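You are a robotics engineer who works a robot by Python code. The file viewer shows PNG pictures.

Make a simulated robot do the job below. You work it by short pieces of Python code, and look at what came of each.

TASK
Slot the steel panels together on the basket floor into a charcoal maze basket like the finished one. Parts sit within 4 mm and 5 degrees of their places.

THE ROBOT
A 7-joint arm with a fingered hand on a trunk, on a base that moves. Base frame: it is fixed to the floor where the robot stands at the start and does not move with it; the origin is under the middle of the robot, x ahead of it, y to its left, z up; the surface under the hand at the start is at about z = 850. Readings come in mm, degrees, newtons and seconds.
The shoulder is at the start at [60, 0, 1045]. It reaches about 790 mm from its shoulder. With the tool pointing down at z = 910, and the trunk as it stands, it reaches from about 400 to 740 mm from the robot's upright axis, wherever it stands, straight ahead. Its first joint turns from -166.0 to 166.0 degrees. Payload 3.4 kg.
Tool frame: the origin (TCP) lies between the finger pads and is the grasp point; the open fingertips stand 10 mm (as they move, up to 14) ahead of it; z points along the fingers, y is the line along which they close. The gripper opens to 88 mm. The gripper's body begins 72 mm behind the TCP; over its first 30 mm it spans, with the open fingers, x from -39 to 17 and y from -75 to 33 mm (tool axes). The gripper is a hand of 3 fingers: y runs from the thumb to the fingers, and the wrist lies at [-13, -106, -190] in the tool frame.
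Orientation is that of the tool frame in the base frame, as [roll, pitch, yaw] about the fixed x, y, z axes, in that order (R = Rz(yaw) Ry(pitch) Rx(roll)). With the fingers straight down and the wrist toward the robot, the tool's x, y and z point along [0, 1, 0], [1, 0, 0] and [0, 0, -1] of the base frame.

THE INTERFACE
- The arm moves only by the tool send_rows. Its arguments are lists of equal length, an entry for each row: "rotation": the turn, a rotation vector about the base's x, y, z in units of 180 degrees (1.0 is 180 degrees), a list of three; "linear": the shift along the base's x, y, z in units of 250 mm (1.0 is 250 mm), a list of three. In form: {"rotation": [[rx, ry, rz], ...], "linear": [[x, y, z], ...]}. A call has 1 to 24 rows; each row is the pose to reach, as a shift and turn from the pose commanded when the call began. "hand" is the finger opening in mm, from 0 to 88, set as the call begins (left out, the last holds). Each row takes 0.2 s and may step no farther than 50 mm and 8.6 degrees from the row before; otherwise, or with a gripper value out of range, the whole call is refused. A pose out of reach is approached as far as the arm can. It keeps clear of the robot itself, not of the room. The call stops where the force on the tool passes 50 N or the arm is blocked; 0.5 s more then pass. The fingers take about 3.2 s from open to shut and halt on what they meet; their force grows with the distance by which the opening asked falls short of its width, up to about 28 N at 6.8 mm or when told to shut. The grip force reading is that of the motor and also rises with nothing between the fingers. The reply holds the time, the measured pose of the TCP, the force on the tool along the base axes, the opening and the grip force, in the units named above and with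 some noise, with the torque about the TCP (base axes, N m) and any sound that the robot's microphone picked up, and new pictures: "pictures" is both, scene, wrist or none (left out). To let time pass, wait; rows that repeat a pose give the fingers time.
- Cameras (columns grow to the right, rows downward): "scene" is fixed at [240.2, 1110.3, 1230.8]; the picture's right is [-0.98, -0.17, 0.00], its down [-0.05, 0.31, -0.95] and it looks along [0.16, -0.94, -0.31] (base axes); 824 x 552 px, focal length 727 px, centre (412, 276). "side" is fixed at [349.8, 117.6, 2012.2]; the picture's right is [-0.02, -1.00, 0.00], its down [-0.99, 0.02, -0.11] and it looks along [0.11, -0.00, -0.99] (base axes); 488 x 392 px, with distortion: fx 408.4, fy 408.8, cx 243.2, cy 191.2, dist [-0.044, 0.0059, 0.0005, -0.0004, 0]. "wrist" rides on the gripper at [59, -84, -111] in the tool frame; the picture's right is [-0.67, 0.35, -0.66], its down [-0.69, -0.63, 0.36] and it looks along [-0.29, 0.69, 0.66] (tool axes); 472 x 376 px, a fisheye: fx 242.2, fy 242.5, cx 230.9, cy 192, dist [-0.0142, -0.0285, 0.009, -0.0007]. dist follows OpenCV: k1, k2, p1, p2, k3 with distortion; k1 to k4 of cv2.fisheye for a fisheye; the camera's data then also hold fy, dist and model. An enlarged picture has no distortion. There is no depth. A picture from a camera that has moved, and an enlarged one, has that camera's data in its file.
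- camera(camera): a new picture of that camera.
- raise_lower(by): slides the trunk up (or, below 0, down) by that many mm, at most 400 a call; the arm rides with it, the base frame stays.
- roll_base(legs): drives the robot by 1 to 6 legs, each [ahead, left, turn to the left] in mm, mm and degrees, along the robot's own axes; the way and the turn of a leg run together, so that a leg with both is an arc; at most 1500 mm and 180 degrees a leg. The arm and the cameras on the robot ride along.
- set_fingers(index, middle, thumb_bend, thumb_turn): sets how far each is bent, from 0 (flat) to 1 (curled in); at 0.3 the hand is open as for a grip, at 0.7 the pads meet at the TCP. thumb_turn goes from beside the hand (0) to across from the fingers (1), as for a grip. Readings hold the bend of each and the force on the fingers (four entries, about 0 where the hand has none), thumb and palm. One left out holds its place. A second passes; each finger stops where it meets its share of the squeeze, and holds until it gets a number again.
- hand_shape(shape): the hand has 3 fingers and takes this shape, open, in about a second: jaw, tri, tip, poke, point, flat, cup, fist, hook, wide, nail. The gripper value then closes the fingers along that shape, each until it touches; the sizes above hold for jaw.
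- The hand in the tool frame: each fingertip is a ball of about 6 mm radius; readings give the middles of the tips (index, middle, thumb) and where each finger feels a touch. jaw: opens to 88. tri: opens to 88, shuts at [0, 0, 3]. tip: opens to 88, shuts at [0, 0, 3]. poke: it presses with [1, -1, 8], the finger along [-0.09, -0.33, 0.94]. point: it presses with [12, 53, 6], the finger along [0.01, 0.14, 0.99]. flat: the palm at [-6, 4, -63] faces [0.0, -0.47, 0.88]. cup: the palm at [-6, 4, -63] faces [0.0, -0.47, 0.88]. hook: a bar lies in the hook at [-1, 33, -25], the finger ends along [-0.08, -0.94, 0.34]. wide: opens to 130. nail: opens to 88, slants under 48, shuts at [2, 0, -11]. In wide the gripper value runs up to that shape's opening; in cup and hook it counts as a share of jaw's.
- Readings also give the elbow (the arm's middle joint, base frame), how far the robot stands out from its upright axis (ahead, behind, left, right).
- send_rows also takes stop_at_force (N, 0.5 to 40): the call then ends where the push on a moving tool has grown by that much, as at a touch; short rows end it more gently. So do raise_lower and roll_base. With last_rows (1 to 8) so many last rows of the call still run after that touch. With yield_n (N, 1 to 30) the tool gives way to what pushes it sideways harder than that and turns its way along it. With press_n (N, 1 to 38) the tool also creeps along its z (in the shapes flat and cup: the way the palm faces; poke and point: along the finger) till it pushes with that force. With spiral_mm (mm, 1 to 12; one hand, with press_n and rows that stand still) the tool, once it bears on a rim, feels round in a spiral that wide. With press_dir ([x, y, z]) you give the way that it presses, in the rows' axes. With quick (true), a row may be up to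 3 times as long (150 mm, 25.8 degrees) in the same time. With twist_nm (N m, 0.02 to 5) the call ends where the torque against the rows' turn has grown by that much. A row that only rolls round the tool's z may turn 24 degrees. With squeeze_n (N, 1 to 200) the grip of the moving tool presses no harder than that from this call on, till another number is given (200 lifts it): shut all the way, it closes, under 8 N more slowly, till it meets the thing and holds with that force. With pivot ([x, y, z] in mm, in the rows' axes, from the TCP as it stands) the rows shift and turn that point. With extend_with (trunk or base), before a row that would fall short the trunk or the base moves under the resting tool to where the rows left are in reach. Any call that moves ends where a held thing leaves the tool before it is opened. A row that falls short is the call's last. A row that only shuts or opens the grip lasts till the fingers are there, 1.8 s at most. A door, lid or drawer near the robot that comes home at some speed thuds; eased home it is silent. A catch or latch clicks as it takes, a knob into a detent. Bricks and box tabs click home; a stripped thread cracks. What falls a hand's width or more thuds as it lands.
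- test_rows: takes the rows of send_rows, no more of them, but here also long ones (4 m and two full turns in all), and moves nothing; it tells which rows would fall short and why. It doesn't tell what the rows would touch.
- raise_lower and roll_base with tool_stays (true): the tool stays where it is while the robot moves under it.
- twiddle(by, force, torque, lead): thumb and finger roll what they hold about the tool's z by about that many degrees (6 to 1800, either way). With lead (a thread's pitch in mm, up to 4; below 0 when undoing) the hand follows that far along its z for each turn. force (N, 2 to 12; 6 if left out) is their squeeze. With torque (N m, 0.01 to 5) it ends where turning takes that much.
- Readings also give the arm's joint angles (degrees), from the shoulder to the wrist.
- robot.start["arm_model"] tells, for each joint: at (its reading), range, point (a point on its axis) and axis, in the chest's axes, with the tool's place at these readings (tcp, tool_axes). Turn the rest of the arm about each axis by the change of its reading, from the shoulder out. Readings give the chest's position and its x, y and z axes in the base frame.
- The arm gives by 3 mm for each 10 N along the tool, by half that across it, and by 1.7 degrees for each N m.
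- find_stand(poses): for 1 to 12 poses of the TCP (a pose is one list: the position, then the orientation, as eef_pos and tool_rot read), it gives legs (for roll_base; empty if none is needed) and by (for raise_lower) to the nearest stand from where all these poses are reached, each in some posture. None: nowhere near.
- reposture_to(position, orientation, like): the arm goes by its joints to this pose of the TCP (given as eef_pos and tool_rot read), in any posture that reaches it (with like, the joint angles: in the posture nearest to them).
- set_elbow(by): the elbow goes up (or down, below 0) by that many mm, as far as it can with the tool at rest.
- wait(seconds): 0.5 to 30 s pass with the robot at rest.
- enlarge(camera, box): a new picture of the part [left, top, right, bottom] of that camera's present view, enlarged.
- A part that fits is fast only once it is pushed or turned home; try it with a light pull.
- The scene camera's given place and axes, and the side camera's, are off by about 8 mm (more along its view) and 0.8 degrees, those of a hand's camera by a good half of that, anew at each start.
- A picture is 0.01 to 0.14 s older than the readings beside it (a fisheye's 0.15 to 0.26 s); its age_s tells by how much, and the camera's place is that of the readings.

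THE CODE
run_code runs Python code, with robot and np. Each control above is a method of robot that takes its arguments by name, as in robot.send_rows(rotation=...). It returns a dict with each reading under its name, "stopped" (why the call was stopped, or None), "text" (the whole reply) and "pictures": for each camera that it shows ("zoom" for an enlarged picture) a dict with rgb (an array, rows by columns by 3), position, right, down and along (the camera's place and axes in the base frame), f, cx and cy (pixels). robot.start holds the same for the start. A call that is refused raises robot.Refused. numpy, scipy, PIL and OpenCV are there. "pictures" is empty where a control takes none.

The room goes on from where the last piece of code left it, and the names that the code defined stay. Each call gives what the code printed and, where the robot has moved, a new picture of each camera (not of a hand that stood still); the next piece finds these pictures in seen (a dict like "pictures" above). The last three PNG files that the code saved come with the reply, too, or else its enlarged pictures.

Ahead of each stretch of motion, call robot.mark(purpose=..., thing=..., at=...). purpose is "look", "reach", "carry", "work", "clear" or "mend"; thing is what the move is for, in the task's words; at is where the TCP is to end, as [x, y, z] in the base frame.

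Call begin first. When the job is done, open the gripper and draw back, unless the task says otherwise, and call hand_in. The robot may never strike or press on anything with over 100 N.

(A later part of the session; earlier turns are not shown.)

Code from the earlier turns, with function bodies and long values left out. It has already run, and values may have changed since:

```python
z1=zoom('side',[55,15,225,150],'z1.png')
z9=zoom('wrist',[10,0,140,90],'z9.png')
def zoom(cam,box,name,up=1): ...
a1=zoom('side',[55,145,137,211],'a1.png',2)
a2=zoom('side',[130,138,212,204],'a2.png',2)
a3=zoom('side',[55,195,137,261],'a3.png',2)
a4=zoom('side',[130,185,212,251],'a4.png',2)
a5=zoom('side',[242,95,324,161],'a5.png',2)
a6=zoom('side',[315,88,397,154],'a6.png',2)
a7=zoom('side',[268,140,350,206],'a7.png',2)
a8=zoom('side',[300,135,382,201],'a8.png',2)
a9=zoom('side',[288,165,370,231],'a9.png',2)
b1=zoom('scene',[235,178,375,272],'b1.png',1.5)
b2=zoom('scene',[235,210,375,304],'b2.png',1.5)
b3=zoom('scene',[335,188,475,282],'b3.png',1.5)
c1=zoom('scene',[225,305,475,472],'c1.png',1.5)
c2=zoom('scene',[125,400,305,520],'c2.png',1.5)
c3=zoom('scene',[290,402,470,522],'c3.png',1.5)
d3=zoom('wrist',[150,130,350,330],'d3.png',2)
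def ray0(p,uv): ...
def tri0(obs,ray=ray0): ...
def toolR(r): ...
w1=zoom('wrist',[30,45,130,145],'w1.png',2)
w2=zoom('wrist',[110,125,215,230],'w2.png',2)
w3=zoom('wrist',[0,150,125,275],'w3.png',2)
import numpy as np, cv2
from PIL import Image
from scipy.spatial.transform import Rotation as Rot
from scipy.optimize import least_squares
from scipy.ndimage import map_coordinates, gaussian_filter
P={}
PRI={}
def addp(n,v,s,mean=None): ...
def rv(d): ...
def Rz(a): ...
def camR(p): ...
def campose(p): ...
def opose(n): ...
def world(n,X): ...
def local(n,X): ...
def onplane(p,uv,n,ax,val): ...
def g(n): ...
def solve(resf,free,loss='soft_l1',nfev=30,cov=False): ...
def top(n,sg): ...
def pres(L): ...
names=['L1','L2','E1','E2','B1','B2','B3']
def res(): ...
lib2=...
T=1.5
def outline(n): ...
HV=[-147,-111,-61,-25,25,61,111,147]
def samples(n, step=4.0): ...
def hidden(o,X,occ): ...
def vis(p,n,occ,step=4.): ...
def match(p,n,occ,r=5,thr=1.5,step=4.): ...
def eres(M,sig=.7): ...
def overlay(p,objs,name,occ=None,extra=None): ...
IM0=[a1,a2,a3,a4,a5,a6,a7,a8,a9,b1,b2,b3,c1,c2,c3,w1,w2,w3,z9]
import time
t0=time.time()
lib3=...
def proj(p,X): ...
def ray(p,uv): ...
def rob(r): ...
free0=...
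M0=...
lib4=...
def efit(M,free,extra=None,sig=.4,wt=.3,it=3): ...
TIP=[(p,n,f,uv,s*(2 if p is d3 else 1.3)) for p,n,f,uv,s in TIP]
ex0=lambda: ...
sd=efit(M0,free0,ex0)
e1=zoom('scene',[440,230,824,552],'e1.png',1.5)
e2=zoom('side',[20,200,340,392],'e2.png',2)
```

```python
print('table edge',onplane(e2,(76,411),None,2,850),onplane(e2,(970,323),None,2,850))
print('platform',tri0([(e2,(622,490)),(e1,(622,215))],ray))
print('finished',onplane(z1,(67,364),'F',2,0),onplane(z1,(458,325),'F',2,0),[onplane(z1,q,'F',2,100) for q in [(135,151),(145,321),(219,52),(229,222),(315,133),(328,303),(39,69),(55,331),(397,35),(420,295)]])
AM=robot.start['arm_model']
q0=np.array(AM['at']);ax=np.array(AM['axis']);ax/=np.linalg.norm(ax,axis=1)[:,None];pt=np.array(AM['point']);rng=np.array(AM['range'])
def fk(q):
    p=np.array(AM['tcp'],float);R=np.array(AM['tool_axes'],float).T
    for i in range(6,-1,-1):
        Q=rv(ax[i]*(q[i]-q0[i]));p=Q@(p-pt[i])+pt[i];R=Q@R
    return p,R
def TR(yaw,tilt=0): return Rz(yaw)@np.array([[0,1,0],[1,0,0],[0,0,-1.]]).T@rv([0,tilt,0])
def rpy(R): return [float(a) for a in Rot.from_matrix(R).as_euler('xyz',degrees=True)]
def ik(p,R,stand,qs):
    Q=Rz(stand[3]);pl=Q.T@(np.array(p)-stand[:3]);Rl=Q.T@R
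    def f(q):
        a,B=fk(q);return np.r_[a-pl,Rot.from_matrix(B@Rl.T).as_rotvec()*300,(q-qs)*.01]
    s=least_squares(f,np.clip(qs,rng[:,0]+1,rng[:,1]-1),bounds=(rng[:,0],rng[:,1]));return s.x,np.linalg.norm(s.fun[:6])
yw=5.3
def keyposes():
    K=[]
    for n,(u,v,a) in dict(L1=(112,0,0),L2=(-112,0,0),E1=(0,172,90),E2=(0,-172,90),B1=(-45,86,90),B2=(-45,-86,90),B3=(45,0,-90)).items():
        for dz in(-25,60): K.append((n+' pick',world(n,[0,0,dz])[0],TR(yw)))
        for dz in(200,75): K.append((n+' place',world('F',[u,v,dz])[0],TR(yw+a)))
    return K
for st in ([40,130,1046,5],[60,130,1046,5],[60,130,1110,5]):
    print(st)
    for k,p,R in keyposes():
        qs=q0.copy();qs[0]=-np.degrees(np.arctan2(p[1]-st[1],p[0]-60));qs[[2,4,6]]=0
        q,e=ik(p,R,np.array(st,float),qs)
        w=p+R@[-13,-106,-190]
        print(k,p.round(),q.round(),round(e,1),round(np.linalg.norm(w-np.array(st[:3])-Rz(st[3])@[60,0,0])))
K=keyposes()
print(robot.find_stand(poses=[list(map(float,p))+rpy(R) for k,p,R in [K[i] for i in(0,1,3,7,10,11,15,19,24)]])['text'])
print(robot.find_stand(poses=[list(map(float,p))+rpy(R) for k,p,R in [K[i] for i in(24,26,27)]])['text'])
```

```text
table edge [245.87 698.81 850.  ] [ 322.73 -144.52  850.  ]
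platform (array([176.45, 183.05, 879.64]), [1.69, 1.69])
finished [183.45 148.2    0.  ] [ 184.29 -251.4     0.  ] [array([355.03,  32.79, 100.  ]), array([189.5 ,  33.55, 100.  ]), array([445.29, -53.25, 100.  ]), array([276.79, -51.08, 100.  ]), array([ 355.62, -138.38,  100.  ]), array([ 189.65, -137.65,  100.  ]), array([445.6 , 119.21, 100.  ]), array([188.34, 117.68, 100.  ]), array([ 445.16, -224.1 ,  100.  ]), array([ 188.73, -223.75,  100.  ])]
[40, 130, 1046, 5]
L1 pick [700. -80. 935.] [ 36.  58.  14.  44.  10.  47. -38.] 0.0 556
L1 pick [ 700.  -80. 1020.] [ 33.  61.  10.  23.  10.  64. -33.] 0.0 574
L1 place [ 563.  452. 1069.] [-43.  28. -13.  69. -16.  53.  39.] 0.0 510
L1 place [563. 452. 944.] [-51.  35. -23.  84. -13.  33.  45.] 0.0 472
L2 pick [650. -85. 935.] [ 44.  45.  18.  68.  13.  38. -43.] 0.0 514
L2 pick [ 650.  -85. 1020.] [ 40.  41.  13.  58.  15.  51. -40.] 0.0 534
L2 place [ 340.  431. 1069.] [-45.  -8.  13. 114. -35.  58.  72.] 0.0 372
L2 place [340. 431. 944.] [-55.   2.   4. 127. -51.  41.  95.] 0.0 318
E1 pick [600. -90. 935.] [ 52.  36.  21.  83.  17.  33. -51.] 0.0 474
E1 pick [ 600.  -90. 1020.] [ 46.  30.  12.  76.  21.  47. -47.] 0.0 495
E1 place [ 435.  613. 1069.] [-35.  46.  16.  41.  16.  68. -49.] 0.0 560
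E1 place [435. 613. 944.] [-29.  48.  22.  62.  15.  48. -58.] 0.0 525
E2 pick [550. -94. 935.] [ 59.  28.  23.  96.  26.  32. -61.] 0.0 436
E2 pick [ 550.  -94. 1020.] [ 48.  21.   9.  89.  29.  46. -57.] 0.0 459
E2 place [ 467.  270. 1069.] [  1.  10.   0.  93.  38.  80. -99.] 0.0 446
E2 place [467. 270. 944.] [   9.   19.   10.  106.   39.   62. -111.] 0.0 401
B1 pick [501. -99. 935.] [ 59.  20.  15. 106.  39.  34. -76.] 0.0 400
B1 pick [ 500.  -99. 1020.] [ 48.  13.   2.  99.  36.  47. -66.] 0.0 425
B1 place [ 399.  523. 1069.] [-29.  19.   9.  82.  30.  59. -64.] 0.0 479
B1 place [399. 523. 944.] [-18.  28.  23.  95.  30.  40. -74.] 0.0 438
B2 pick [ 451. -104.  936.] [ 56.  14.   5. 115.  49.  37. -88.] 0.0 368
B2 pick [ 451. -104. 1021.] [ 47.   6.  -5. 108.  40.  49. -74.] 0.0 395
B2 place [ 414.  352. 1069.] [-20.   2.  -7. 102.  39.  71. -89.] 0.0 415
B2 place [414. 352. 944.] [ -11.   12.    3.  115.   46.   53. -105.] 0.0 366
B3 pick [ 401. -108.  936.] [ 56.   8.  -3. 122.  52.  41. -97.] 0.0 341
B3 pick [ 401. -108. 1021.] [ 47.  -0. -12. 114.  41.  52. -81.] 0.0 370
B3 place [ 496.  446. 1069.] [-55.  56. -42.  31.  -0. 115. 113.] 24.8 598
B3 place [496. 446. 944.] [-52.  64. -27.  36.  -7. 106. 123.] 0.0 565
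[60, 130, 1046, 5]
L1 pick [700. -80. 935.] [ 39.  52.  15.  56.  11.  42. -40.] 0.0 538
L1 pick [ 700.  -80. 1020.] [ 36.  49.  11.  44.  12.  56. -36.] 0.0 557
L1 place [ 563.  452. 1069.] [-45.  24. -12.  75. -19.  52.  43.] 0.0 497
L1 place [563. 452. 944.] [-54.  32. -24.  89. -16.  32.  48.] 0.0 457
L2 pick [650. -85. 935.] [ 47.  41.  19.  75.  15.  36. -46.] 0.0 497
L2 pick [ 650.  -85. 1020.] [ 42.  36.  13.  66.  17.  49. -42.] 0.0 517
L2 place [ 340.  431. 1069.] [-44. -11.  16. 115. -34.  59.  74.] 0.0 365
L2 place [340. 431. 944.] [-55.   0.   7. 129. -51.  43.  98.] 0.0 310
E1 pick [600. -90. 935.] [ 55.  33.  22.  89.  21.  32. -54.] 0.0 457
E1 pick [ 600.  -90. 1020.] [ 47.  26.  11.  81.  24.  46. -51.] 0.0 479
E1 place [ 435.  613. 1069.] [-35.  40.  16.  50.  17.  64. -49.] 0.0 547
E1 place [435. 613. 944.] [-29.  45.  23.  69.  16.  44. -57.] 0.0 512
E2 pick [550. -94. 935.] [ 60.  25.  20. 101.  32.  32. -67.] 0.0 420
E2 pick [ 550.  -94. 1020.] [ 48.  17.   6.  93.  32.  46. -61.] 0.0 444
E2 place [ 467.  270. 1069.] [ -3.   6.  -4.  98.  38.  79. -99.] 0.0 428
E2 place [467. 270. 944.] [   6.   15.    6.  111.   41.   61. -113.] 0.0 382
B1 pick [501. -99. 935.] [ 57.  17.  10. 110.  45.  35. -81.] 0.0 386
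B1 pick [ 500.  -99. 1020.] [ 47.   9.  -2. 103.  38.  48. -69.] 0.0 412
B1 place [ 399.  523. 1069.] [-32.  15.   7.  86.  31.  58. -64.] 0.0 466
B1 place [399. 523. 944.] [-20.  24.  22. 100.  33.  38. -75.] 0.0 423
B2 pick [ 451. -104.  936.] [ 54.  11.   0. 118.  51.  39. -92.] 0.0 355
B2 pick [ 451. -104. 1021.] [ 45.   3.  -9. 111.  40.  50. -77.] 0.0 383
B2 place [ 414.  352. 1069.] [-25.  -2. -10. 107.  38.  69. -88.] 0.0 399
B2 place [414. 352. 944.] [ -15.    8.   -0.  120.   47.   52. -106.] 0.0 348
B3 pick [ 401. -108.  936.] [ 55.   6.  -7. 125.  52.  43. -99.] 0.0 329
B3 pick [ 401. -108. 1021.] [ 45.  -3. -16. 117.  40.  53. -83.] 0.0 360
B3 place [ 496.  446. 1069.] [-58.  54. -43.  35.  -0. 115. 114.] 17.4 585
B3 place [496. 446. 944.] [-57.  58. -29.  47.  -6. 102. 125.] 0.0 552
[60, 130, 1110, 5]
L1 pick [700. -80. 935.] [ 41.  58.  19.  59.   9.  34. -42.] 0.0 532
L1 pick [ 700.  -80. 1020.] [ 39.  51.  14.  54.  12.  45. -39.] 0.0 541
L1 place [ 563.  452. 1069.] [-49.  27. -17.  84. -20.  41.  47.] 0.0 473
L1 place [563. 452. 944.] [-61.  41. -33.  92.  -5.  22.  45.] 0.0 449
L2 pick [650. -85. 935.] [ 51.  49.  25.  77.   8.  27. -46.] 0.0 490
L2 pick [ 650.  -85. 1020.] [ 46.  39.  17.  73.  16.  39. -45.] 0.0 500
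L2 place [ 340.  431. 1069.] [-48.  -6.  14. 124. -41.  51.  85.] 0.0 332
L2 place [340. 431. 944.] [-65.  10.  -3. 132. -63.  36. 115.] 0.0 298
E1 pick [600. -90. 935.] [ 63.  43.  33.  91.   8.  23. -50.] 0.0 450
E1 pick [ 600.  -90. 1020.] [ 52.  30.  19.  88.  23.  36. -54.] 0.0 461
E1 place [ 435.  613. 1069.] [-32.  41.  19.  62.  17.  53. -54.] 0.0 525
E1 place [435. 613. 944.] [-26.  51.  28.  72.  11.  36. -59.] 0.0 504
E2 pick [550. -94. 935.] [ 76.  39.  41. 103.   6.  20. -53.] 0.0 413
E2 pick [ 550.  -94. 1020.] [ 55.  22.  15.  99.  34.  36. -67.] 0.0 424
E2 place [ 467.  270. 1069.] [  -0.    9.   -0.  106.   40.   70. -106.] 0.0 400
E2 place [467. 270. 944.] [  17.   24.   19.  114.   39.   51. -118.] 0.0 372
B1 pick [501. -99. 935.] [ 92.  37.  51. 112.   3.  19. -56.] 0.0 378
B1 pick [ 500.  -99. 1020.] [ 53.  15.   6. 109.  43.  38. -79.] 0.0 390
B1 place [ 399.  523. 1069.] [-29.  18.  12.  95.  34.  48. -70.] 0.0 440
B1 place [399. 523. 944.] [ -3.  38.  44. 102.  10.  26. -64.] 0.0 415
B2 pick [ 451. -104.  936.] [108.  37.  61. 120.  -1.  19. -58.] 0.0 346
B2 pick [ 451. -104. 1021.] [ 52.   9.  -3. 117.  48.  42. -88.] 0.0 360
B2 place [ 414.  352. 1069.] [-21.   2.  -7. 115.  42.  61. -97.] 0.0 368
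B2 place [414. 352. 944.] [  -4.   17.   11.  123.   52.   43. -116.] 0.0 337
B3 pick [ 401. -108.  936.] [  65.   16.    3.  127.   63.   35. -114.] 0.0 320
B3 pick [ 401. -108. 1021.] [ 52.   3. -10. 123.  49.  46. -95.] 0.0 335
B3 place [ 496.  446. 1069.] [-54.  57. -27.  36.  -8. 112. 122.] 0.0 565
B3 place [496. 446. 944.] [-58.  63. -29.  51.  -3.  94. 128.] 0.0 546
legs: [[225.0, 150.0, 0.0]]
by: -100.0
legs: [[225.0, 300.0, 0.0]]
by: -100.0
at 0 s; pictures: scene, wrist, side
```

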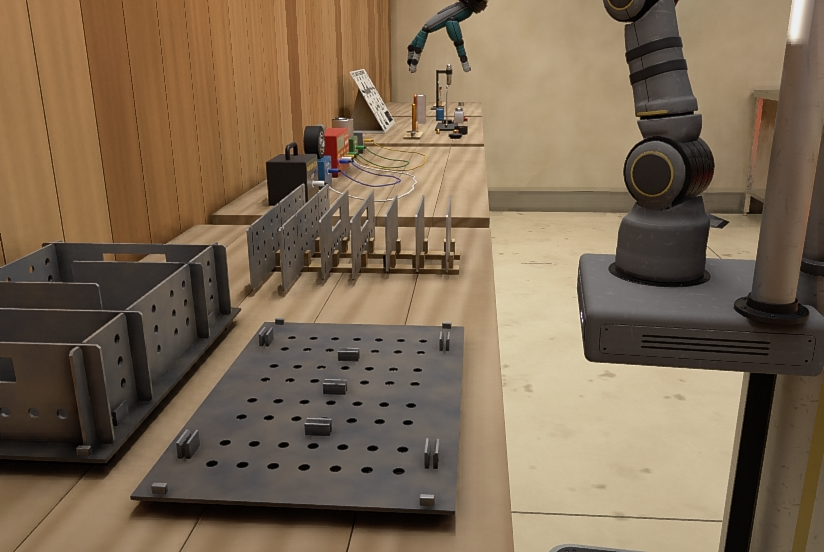

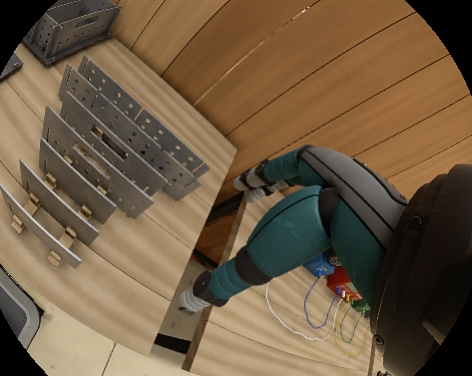

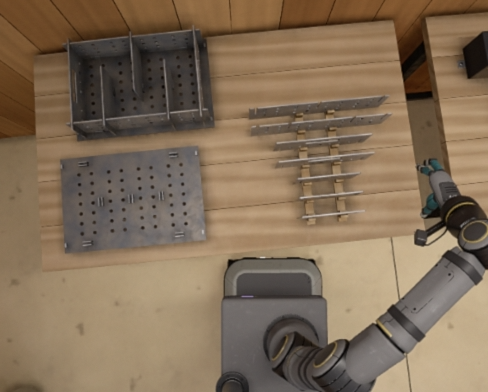

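```python
lib5=r'''
last=None
def upd(r,show=True):
    global last
    last=r
    if show: print('t',r['time_s'],'pos',r['eef_pos'],'rot',r['tool_rot'],'F',r['force'],'M',r['wrist_torque'],'w',r['gripper_width'],r['grasp_force'],'ff',r['finger forces'],'stop',r['stopped'],'q',r['joint angles'],[l for l in r['text'].split('\n') if any(k in l.lower() for k in('sound','heard','short','touch'))])
    return r
def cur(): return np.array(last['eef_pos'],float),toolR(last)
def curve(W,rad):
    W=[np.array(w,float) for w in W];out=[W[0]]
    for i in range(1,len(W)-1):
        a,b,c=W[i-1],W[i],W[i+1];ra,rb=rad[i-1] if isinstance(rad,list) else (rad,rad)
        la,lb=np.linalg.norm(a-b),np.linalg.norm(c-b)
        p=b+(a-b)/la*min(ra,la*(1 if i==1 else .5));q=b+(c-b)/lb*min(rb,lb*(1 if i==len(W)-2 else .5))
        for t in np.linspace(0,1,25): out.append((1-t)**2*p+2*t*(1-t)*b+t*t*q)
    out.append(W[-1]);out=np.array(out);s=np.r_[0,np.cumsum(np.linalg.norm(np.diff(out,axis=0),axis=1)+1e-9)]
    return out,s
def prof(n,ramp=.3):
    t=(np.arange(n)+.5)/n;v=np.sin(np.pi/2*np.minimum(1,np.minimum(t,1-t)/ramp));return np.cumsum(v)/v.sum()
def rows(W,dR=None,n=10,rad=40,span=(0,1),ramp=.3):
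    c,s=curve([np.zeros(3)]+list(W),rad);u=prof(n,ramp)
    L=np.stack([np.interp(u*s[-1],s,c[:,k]) for k in range(3)],1)
    w=np.zeros(3) if dR is None else np.degrees(Rot.from_matrix(dR).as_rotvec())
    i0,i1=int(round(span[0]*n)),int(round(span[1]*n));a=np.r_[np.zeros(i0),prof(i1-i0,ramp),np.ones(n-i1)]
    return L,a[:,None]*w
def send(LA,test=False,**k):
    L,A=LA
    if test: return robot.test_rows(rotation=(A/180).tolist(),linear=(L/250).tolist())
    return upd(robot.send_rows(rotation=(A/180).tolist(),linear=(L/250).tolist(),**k))
def still(n): return np.zeros((n,3)),np.zeros((n,3))
def rawproj(p,X):
    Y=(np.atleast_2d(X)-campose(p)[0])@campose(p)[1]
    if p['cam']=='wrist':
        r=np.linalg.norm(Y[:,:2],axis=1);th=np.arctan2(r,Y[:,2]);k=p['dist'];td=th*(1+k[0]*th**2+k[1]*th**4+k[2]*th**6+k[3]*th**8);xy=Y[:,:2]*(td/r)[:,None]
    else:
        xy=Y[:,:2]/Y[:,2:3]
        if p['cam']=='side': r2=(xy**2).sum(1)[:,None];xy=xy*(1-.044*r2+.0059*r2**2)
    return xy*p['f']+[p['cx'],p['cy']]
def raw(cam):
    p=dict(robot.camera(camera=cam)['pictures'][cam]);p['cam']=cam;return p
def zat(cam,X,w,name=None,shot=None,rp=None):
    rp=rp or raw(cam);H,W=rp['rgb'].shape[:2];u=rawproj(rp,X)[0] if len(X)==3 else np.array(X,float);h=w if cam=='wrist' else w*H/W
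    x=np.clip(u[0]-w/2,0,W-w);y=np.clip(u[1]-h/2,0,H-h)
    p=zoom(cam,[x,y,x+w,y+h],None,1.5 if cam=='scene' else 2);p['cam']=cam
    if shot: p['shot']=shot
    if name: Image.fromarray(p['rgb']).save(name)
    return p
nshot=0
def wshots(cs,w=110):
    global nshot
    nshot+=1;s='shot%d'%nshot;addp(s,np.zeros(6),[.3,.3,.3,.08,.08,.08]);rp=raw('wrist')
    ps=[zat('wrist',c,w,None,s,rp) for c in cs]
    for k in('position','right','down','along'):
        m=np.mean([p[k] for p in ps],0)
        for p in ps: p[k]=m
    return ps
'''
exec(lib5)
gL1=world('L1',[0,0,-22])[0]
robot.mark(purpose='reach',thing='far long side panel',at=gL1.tolist())
r=upd(robot.roll_base(legs=[[52,128,5.3]]))
print(r['text'])
```

```text
t 1.6 pos [503.2, -74.5, 1183.7] rot [179.8, 0.1, 95.2] F [0.2, 0.2, -0.1] M [-0.03, 0.02, 0.0] w 87.8 0.0 ff [0.0, 0.0, 0.0, 0.0, 0.0, 0.1] stop None q [34.2, 8.2, -10.7, 74.3, 28.1, 71.2, -47.2] []
time_s: 1.6
eef_pos: [503.2, -74.5, 1183.7]
tool_rot: [179.8, 0.1, 95.2]
force: [0.2, 0.2, -0.1]
wrist_torque: [-0.03, 0.02, 0.0]
gripper_width: 87.8
grasp_force: 0.0
shape: jaw
bend: [0.3, 0.3, 0.3, 0.97]
finger forces: [0.0, 0.0, 0.0, 0.0, 0.0, 0.1]
fingertips: [[4.6, 48.9, 2.0], [-8.9, 50.2, 2.3], [-0.3, -49.7, 0.8]]
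joint angles: [34.2, 8.2, -10.7, 74.3, 28.1, 71.2, -47.2]
elbow: [164.9, 94.1, 1298.6]
trunk travel left (down, up): [-518.0, 72.0]
robot x, y, heading: [47.4, 131.3, 5.1]
stands out: [501.0, 280.0, 281.0, 306.0]
chest position: [45.7, 129.9, 1045.1]
chest axes: [[0.996, 0.0897, 0.0004], [-0.0897, 0.996, -0.0004], [-0.0004, 0.0004, 1.0]]
at 2 s; pictures: scene, wrist, side
```

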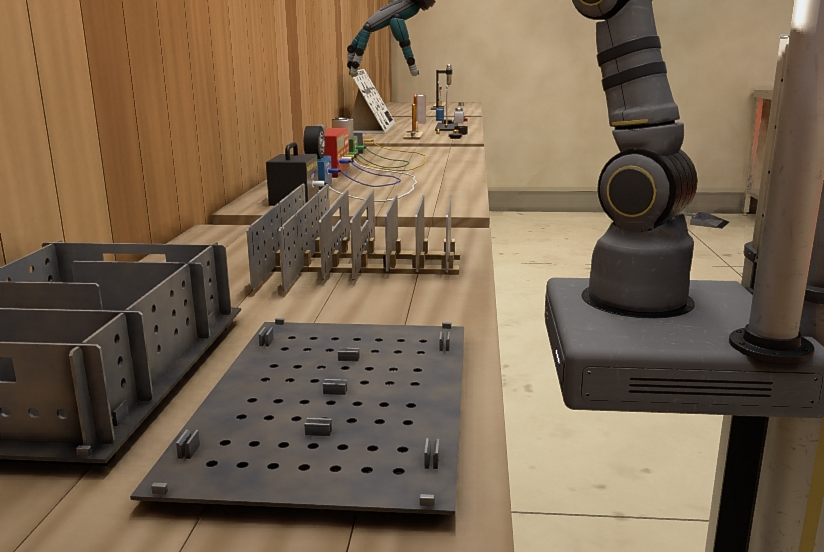

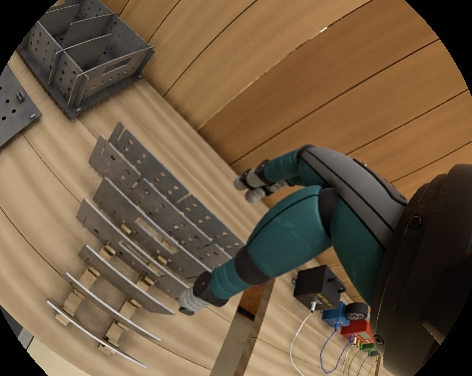

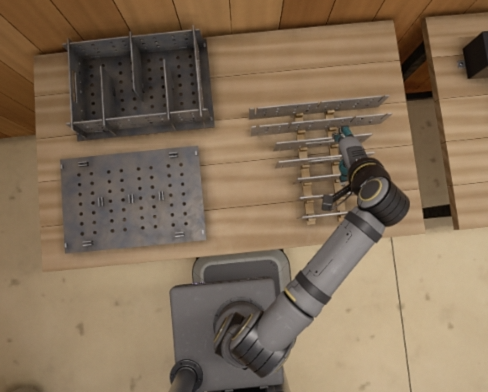

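```python
def handocc(r=None):
    r=r or last
    p=np.array(r['eef_pos'],float);R=toolR(r);t=np.array(r['fingertips'],float);B=[]
    def chain(pp,rr):
        for i in range(len(pp)-1):
            for s in np.linspace(0,1,5): B.append((p+R@(np.array(pp[i])*(1-s)+np.array(pp[i+1])*s),rr[i]*(1-s)+rr[i+1]*s))
    chain([t[0],(t[0]+[6,27,-72])/2+[0,8,0],[6,27,-72]],[9,17,14]);chain([t[1],(t[1]+[-18,30,-72])/2+[0,12,0],[-18,30,-72]],[9,18,14])
    chain([t[2],(t[2]+[10,-25,-88])/2+[3,-5,0],[10,-25,-88]],[10,17,19]);chain([[-6,25,-75],[-10,-60,-120]],[26,32])
    chain([[-12,-70,-140],[-13,-106,-190]],[50,55])
    w=p+R@[-13,-106,-190];e=np.array(r['elbow'],float)
    for s in np.linspace(0,1,8): B.append((w*(1-s)+e*s,55))
    return B
ws=wshots([(140,170),(130,250),(100,310),(40,110)])
occ=names+handocc()
for r_ in (8,5,3):
    M1=[m for m in (match(p,n,occ,r_) for p in ws for n in names+['F']) if m]
    efit(M1,[ws[0]['shot']],it=2);print(P[ws[0]['shot']],np.median(np.abs(eres(M1,1))))
MC=M0+M1;freeC=free0+[ws[0]['shot']]
sd=efit(MC,freeC,ex0,it=2)
for n in freeC: print(n,P[n],sd[n])
overlay(ws[0],names+['F'],'o1.png',occ)
p,R=cur();tg=world('L1',[0,0,25])[0]
LA=rows([tg+[-15,0,50]-p,tg-p],TR(P['pose_L1'][3])@R.T,n=13,rad=60)
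print(send(LA,test=True)['text'])
```

```text
[-0.41 -0.49 -0.09 -0.02  0.01 -0.06] 0.3482967661362733
[-0.28 -0.72 -0.01  0.01  0.03 -0.07] 0.23917793217557187
[-0.26 -0.74  0.01  0.01  0.04 -0.07] 0.2328753856194131
cam_scene [-2.56  9.79 -8.81  0.67 -0.5   0.39] [2.7  0.57 0.96 0.07 0.11 0.04]
cam_side [-3.8   1.07 -2.21 -0.15 -0.34 -0.53] [0.97 0.91 1.55 0.04 0.02 0.11]
cam_wrist [-0.4   1.72 -5.39  0.04  0.53  0.07] [0.59 0.64 0.73 0.1  0.09 0.09]
int_scene [-0.08 -0.09  0.04] [0.06 0.07 0.12]
int_side [-0.12  0.02  0.07] [0.13 0.07 0.07]
int_wrist [-0.07 -0.01 -0.01  0.06  0.03  0.02] [0.06 0.07 0.04 0.06 0.1  0.09]
shot0 [ 0.13  0.34 -0.01 -0.02 -0.04  0.03] [0.26 0.24 0.22 0.06 0.06 0.06]
pose_F [450.89 441.76 869.5    5.29   0.01   0.  ] [1.4  0.72 0.55 0.11 0.01 0.02]
pose_L1 [699.46 -79.88 960.51   5.4   -0.01   0.04] [0.55 0.92 0.53 0.11 0.02 0.03]
pose_L2 [649.67 -84.59 960.51   5.39   0.     0.03] [0.55 0.86 0.53 0.11 0.02 0.03]
pose_E1 [599.91 -89.3  960.47   5.39   0.     0.03] [0.54 0.81 0.53 0.11 0.02 0.02]
pose_E2 [550.12 -94.   960.47   5.39  -0.     0.03] [0.54 0.77 0.53 0.11 0.02 0.02]
pose_B1 [500.35 -98.68 960.5    5.39  -0.    -0.02] [0.53 0.74 0.53 0.11 0.03 0.03]
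pose_B2 [ 450.58 -103.44  960.52    5.38   -0.01    0.03] [0.53 0.72 0.54 0.11 0.03 0.03]
pose_B3 [ 400.82 -108.14  960.53    5.39   -0.     -0.03] [0.52 0.71 0.54 0.11 0.03 0.03]
shot1 [-0.13 -0.35  0.01  0.01  0.02 -0.04] [0.27 0.23 0.22 0.06 0.06 0.06]
every row is in reach
fingertips at the last pose, as now bent (base frame): [[750.0, -71.0, 984.0], [752.0, -85.0, 983.0], [652.0, -85.0, 985.0]]
at 2 s; pictures: scene, wrist, side, o1.png
```

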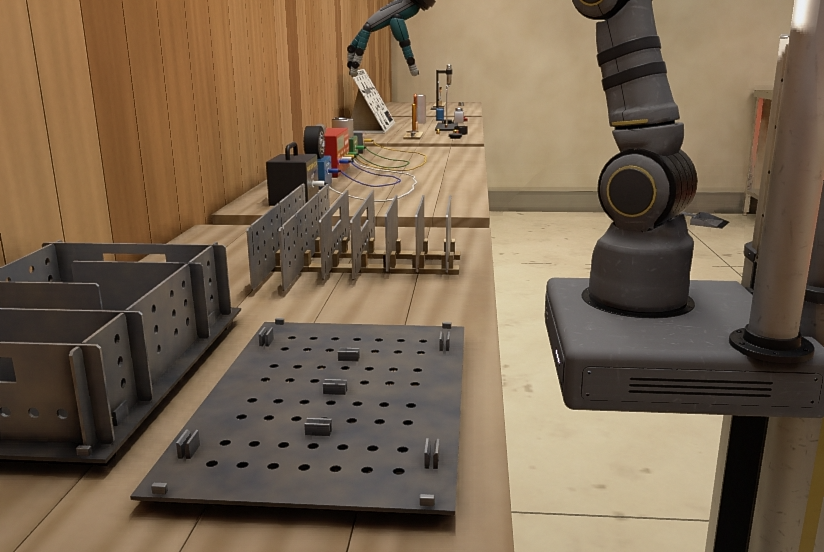

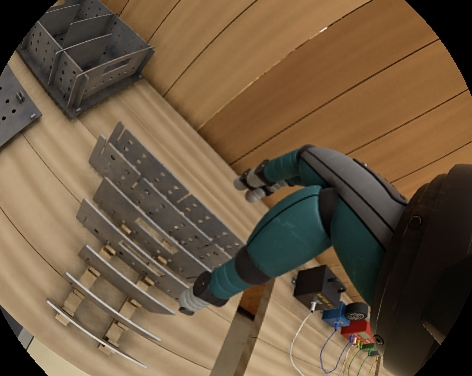

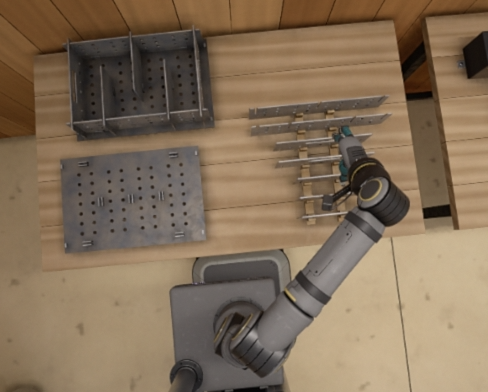

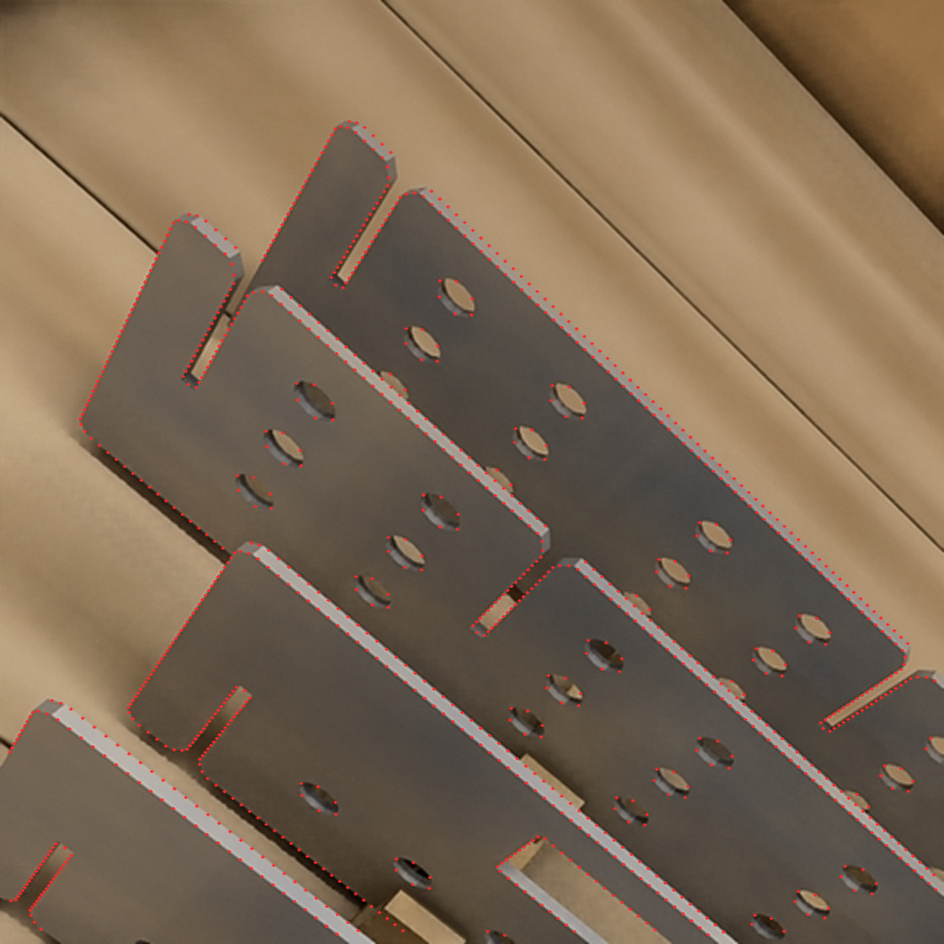

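```python
r=send(LA,hand=26)
print(tg,r['fingertips'],r['chest position'])
f1=zat('scene',cur()[0]+[0,0,15],140,'f1.png')
ws=wshots([(200,240),(130,170),(80,270),(180,320)],130)
Image.fromarray(ws[0]['rgb']).save('f2.png')
```

```text
t 4.5 pos [700.2, -79.1, 985.6] rot [179.9, 0.0, 95.2] F [-1.1, 0.4, 0.2] M [0.0, 0.0, -0.04] w 24.6 0.1 ff [0.0, 0.0, 0.0, 0.0, 0.0, 0.1] stop None q [28.4, 54.3, -6.5, 41.3, 28.8, 54.5, -41.3] []
[699.48 -79.88 985.51] [[5.1, 19.5, 2.8], [-9.0, 18.3, 3.4], [0.0, -20.5, 3.2]] [47.2, 128.8, 1045.6]
at 4 s; pictures: scene, wrist, side, f1.png, f2.png
```

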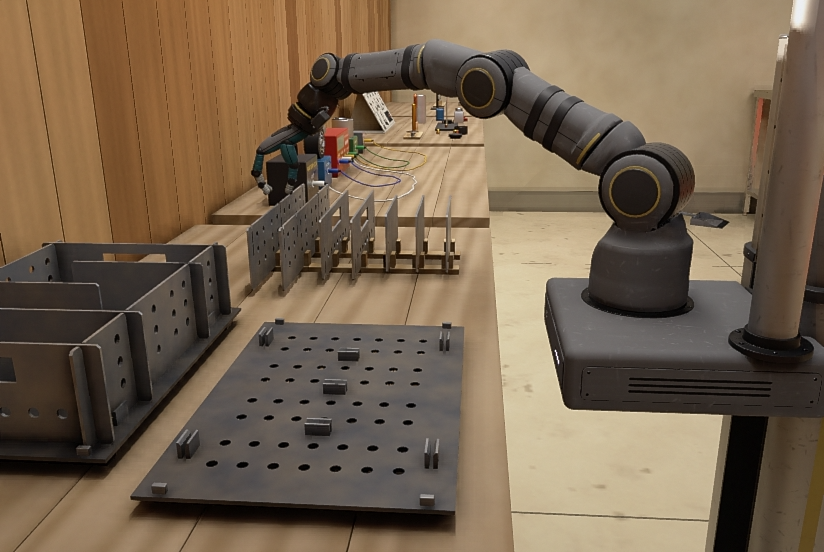

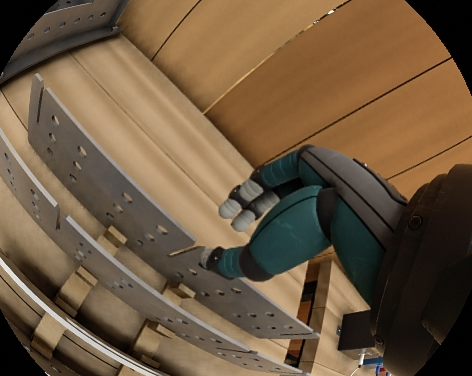

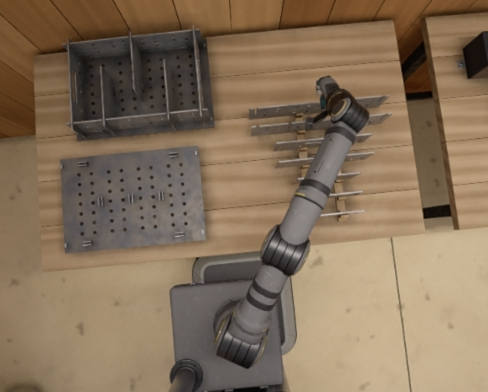

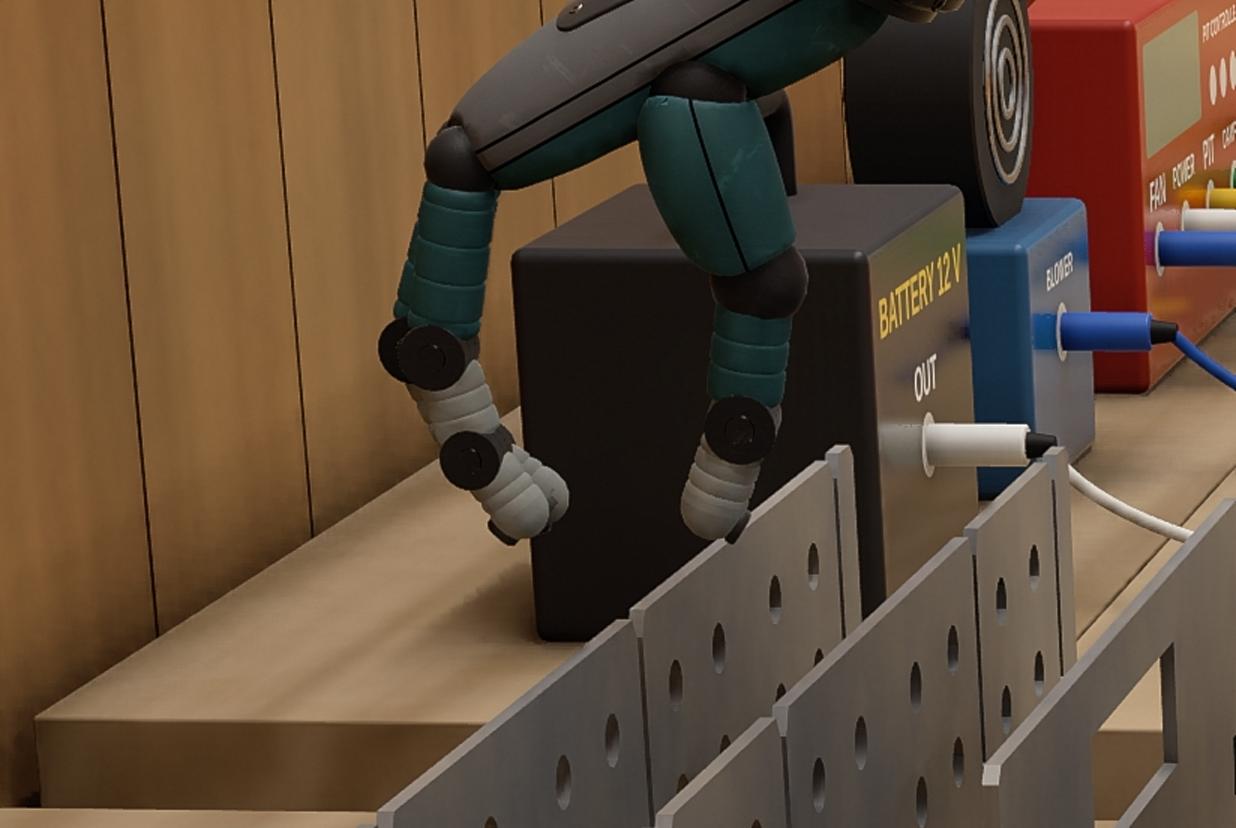

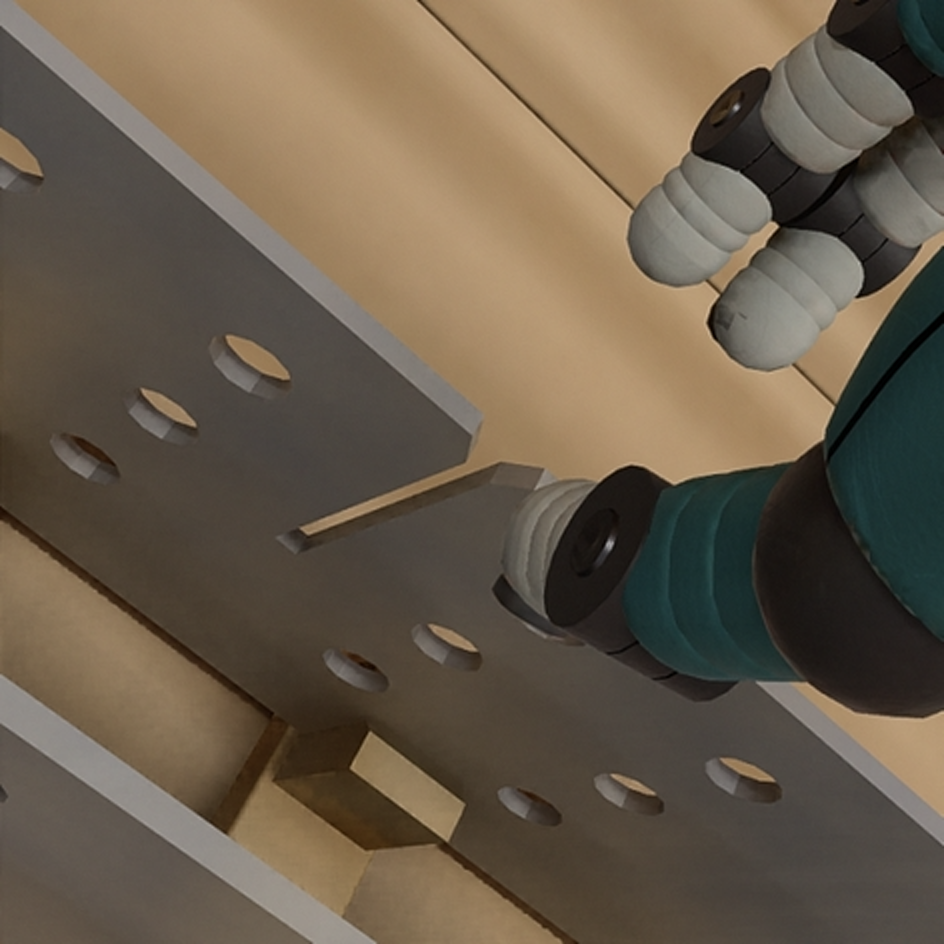

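```python
tips1=[cur()[0]+cur()[1]@np.array(t) for t in last['fingertips']]
for p,i,uv,s in [(f1,0,(520,508),3),(f1,2,(712,508),3),(ws[0],0,(678,236),5),(ws[0],1,(764,318),5),(ws[0],2,(560,556),8)]:
    TIP.append((p,None,(lambda i=i:tips1[i]),uv,s))
print(pres(TIP).reshape(-1,2).T)
occ=names+handocc()
for r_ in (14,9,5,3):
    M2=[m for m in (match(p,n,occ,r_) for p in ws for n in names) if m]
    efit(M2,[ws[0]['shot']],it=2);print(P[ws[0]['shot']],np.median(np.abs(eres(M2,1))))
MC=MC+M2;freeC=freeC+[ws[0]['shot']]
sd=efit(MC,freeC,ex0,it=2)
for n in freeC: print(n,P[n],sd[n])
print(pres(TIP).reshape(-1,2).T)
overlay(ws[0],names,'o1.png',occ,np.array(tips1))
print(local('L1',np.array(tips1)),local('L1',cur()[0]))
```

```text
[[ 1.25 -0.25  0.36  0.21 -0.34 -0.08  0.36 -1.26  2.65 -0.01 -1.5  -0.22]
 [-0.28  0.44 -0.17  0.42  0.72 -0.23 -2.26  0.47  0.15 -5.75 -3.39 -1.91]]
[ 0.01  0.12  0.14  0.   -0.02  0.04] 4.830743821859554
[ 0.1   0.12  0.11  0.   -0.02  0.05] 3.7697698513703504
[ 0.24  0.07  0.24  0.   -0.04 -0.01] 2.1426972568213376
[ 0.4  -0.    0.26  0.   -0.03 -0.03] 1.2822806690423556
cam_scene [ -0.12   9.75 -10.27   0.66  -0.6    0.35] [1.55 0.41 0.75 0.07 0.08 0.02]
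cam_side [-4.75  1.63 -2.95 -0.15 -0.36 -0.64] [0.85 0.63 1.49 0.04 0.02 0.07]
cam_wrist [-0.92  0.67 -6.13  0.1   0.48  0.02] [0.36 0.38 0.49 0.08 0.07 0.06]
int_scene [-0.09 -0.09  0.06] [0.06 0.07 0.12]
int_side [-0.11  0.03  0.05] [0.13 0.07 0.07]
int_wrist [-0.12 -0.05  0.    0.07  0.06  0.01] [0.05 0.06 0.04 0.05 0.09 0.08]
shot0 [ 0.1   0.2  -0.16 -0.04 -0.04  0.04] [0.22 0.23 0.19 0.05 0.05 0.05]
pose_F [449.5  443.13 870.01   5.39   0.01   0.01] [0.74 0.42 0.35 0.07 0.01 0.02]
pose_L1 [699.07 -78.04 961.01   5.5   -0.01   0.07] [0.32 0.38 0.32 0.07 0.02 0.03]
pose_L2 [649.28 -82.85 961.01   5.5    0.     0.01] [0.32 0.37 0.32 0.07 0.02 0.03]
pose_E1 [599.53 -87.64 960.98   5.5    0.     0.03] [0.32 0.37 0.32 0.07 0.02 0.02]
pose_E2 [549.74 -92.42 961.01   5.5   -0.     0.02] [0.31 0.38 0.32 0.07 0.02 0.02]
pose_B1 [499.99 -97.21 961.01   5.5    0.    -0.01] [0.31 0.39 0.33 0.07 0.03 0.03]
pose_B2 [ 450.23 -102.06  961.02    5.48   -0.01    0.05] [0.31 0.42 0.33 0.07 0.03 0.03]
pose_B3 [ 400.49 -106.85  961.02    5.5    -0.     -0.01] [0.31 0.45 0.34 0.07 0.03 0.03]
shot1 [-0.36 -0.38 -0.16 -0.01  0.02 -0.02] [0.2  0.2  0.19 0.05 0.05 0.05]
shot2 [ 0.26  0.18  0.32  0.04  0.01 -0.02] [0.2  0.25 0.2  0.05 0.05 0.05]
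[[ 1.33 -0.02  1.06  1.05  0.04  0.27  0.87 -0.71  3.09  0.98 -0.6   0.55]
 [ 0.33  1.03 -0.2   0.43  1.41  0.44 -1.73  0.68  0.39 -2.82 -0.61 -0.04]]
[[ 20.53   3.83  21.85]
 [ 19.26 -10.27  21.24]
 [-19.49  -1.06  21.33]] [[ 1.   -1.17 24.59]]
at 4 s; pictures: o1.png
```

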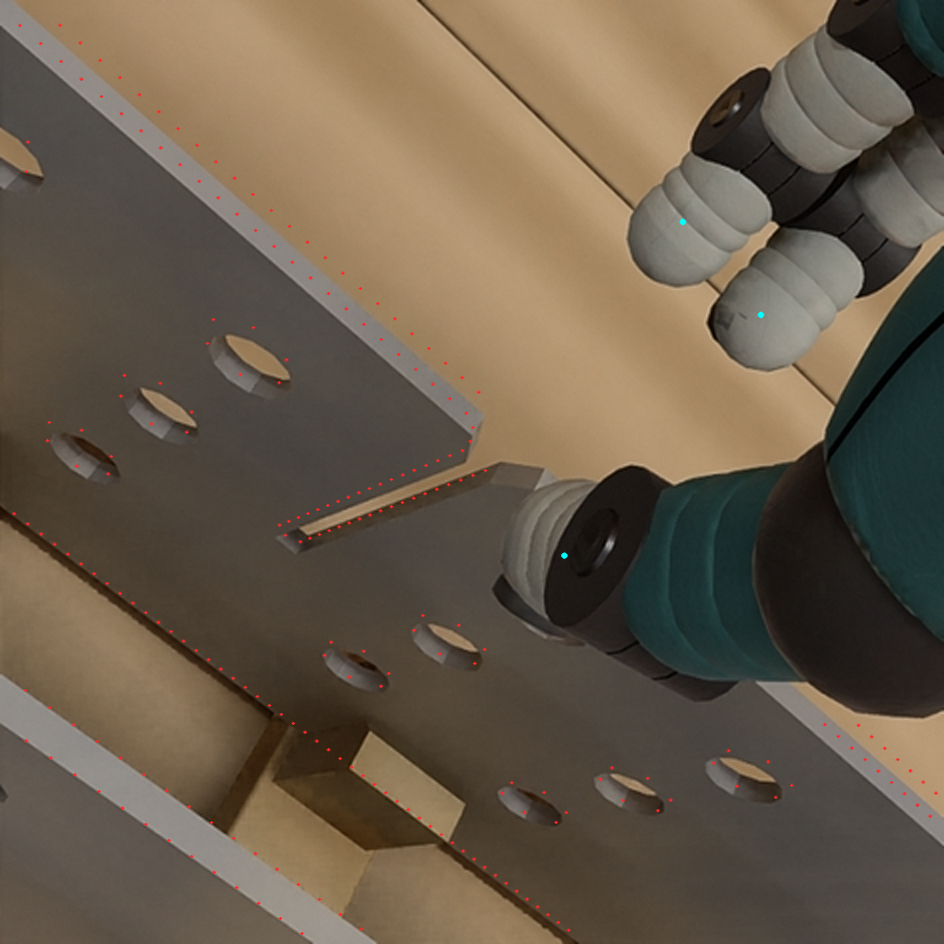

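```python
lib6=r'''
from scipy.ndimage import distance_transform_edt
from scipy.optimize import minimize
def dts(p):
    if '_dt' not in p:
        im=cv2.GaussianBlur(p['rgb'],(0,0),1.5);E=cv2.Canny(im,8,20,L2gradient=True)>0
        gx=cv2.Sobel(im,cv2.CV_32F,1,0);gy=cv2.Sobel(im,cv2.CV_32F,0,1)
        a=.5*np.arctan2(2*(gx*gy).sum(2),(gx*gx-gy*gy).sum(2))
        p['_dt']=np.stack([cv2.distanceTransform((~(E&(np.abs((a-k*np.pi/12+np.pi/2)%np.pi-np.pi/2)<np.radians(18)))).astype(np.uint8),cv2.DIST_L2,3) for k in range(12)])
    return p['_dt']
def coarse(ps,objs,occ,par,spread,iters=14,N=160,seed=0):
    D=[]
    for p in ps:
        for n in objs:
            s=vis(p,n,occ,6.)
            if len(s)<3: continue
            uv=proj(p,world(n,s[:,:3]));t=proj(p,world(n,s[:,:3]+.1*s[:,3:6]))-uv
            k=np.round(np.arctan2(t[:,0],-t[:,1])/(np.pi/12)).astype(int)%12
            D.append((p,n,s[:,:3],k,dts(p)))
    def sc(x,cap):
        P[par]=x;t=0;c=0
        for p,n,X,k,dt in D:
            uv=proj(p,world(n,X)).astype(int);H,W=dt.shape[1:]
            t+=np.minimum(dt[k,uv[:,1].clip(0,H-1),uv[:,0].clip(0,W-1)],cap).sum();c+=len(k)
        return t/c
    rs=np.random.RandomState(seed);m=P[par].copy();C=np.diag(np.array(spread,float)**2);best=m
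    for i in range(iters):
        cap=max(6,30*.85**i);X=rs.multivariate_normal(m,C,N);X[0]=best;v=np.array([sc(x,cap) for x in X]);e=X[np.argsort(v)[:N//6]];best=e[0]
        C=.3*C+.7*(e-m).T@(e-m)/len(e);m=e.mean(0)
    v=sc(best,6)
    for p in ps: p.pop('_dt',None)
    return v
def fine(ps,objs,occ,free,rs=(6,4,3)):
    for r_ in rs:
        M=[m for m in (match(p,n,occ,r_) for p in ps for n in objs) if m]
        efit(M,free,it=2)
    print(free,[P[f] for f in free],'n',sum(len(m[2]) for m in M),'med',round(float(np.median(np.abs(eres(M,1)))),2))
    return M
def fitshot(ws,objs,occ):
    s=ws[0]['shot'];keep=PRI[s][1].copy();PRI[s][1][:]=[3,3,3,1,1,1]
    coarse(ws,objs,occ,s,[1.5,1.5,1.5,.15,.15,.15]);M=fine(ws,objs,occ,[s]);PRI[s][1][:]=keep
    return M
'''
exec(lib6)
t0=time.time()
M2=fitshot(ws,names,occ);print(time.time()-t0)
MC=M0+M1+M2
for s in('shot0','shot1','shot2'): PRI[s][1][:]=[.5,.5,.5,.08,.08,.08]
sd=efit(MC,freeC,ex0,it=2)
for n in freeC: print(n,P[n],sd[n])
print(pres(TIP).reshape(-1,2).T)
overlay(ws[0],names,'o1.png',occ,np.array(tips1))
print(local('L1',np.array(tips1)),local('L1',cur()[0]))
print(ws[0]['position'],cur()[0]+cur()[1]@[59,-84,-111])
for i in range(3):
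    r=robot.camera(camera='wrist');print(r.get('eef_pos'),r['pictures']['wrist']['position'])
```

```text
['shot2'] [array([-1.02,  2.8 ,  4.54, -0.12,  0.05,  0.09])] n 1567 med 0.24
4.764232158660889
cam_scene [-3.79 10.44 -9.92  0.68 -0.4   0.4 ] [1.96 0.41 0.76 0.07 0.09 0.03]
cam_side [-4.67  1.01 -2.08 -0.18 -0.33 -0.46] [0.88 0.68 1.48 0.04 0.02 0.08]
cam_wrist [-0.98  0.33 -7.19 -0.06  0.57  0.06] [0.43 0.47 0.54 0.08 0.07 0.07]
int_scene [-0.07 -0.04  0.03] [0.06 0.07 0.12]
int_side [-0.11  0.05  0.09] [0.13 0.07 0.07]
int_wrist [-0.05  0.01  0.    0.05  0.07  0.06] [0.04 0.05 0.03 0.04 0.08 0.07]
shot0 [ 0.11 -0.25 -1.4  -0.01 -0.05 -0.01] [0.34 0.34 0.3  0.05 0.05 0.05]
pose_F [450.96 442.76 869.19   5.21   0.01   0.01] [0.91 0.46 0.35 0.08 0.01 0.02]
pose_L1 [698.87 -79.18 960.2    5.32  -0.01   0.05] [0.32 0.39 0.33 0.08 0.02 0.03]
pose_L2 [649.09 -83.85 960.2    5.32  -0.     0.05] [0.32 0.37 0.33 0.08 0.02 0.02]
pose_E1 [599.32 -88.49 960.18   5.32  -0.     0.04] [0.32 0.37 0.32 0.08 0.02 0.02]
pose_E2 [549.54 -93.12 960.2    5.32  -0.     0.03] [0.32 0.39 0.33 0.08 0.02 0.02]
pose_B1 [499.76 -97.73 960.23   5.32  -0.     0.  ] [0.32 0.42 0.33 0.09 0.02 0.03]
pose_B2 [ 449.98 -102.42  960.24    5.3    -0.01    0.06] [0.31 0.45 0.33 0.09 0.03 0.03]
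pose_B3 [ 400.21 -107.05  960.24    5.31   -0.     -0.  ] [0.31 0.5  0.34 0.08 0.03 0.03]
shot1 [ 0.22 -1.1  -1.52  0.04  0.   -0.06] [0.31 0.31 0.3  0.05 0.05 0.05]
shot2 [-0.41  1.36  2.96 -0.05  0.04  0.06] [0.31 0.36 0.3  0.05 0.05 0.05]
[[ 0.48 -0.92  1.12  0.89  0.27  0.49  1.3  -1.81  2.1  -0.45 -2.35 -0.16]
 [-0.58  0.1  -0.69 -0.1   0.86 -0.11 -2.32 -0.3  -0.62 -0.76  1.03  0.52]]
[[ 20.83   5.02  22.66]
 [ 19.6   -9.08  22.05]
 [-19.18   0.    22.15]] [[ 1.31 -0.04 25.4 ]]
[ 611.   -29.1 1094.7] [ 611.01  -27.97 1096.45]
None [ 611.   -29.1 1094.7]
None [ 611.   -29.1 1094.7]
None [ 611.   -29.1 1094.7]
at 4 s; pictures: o1.png
```

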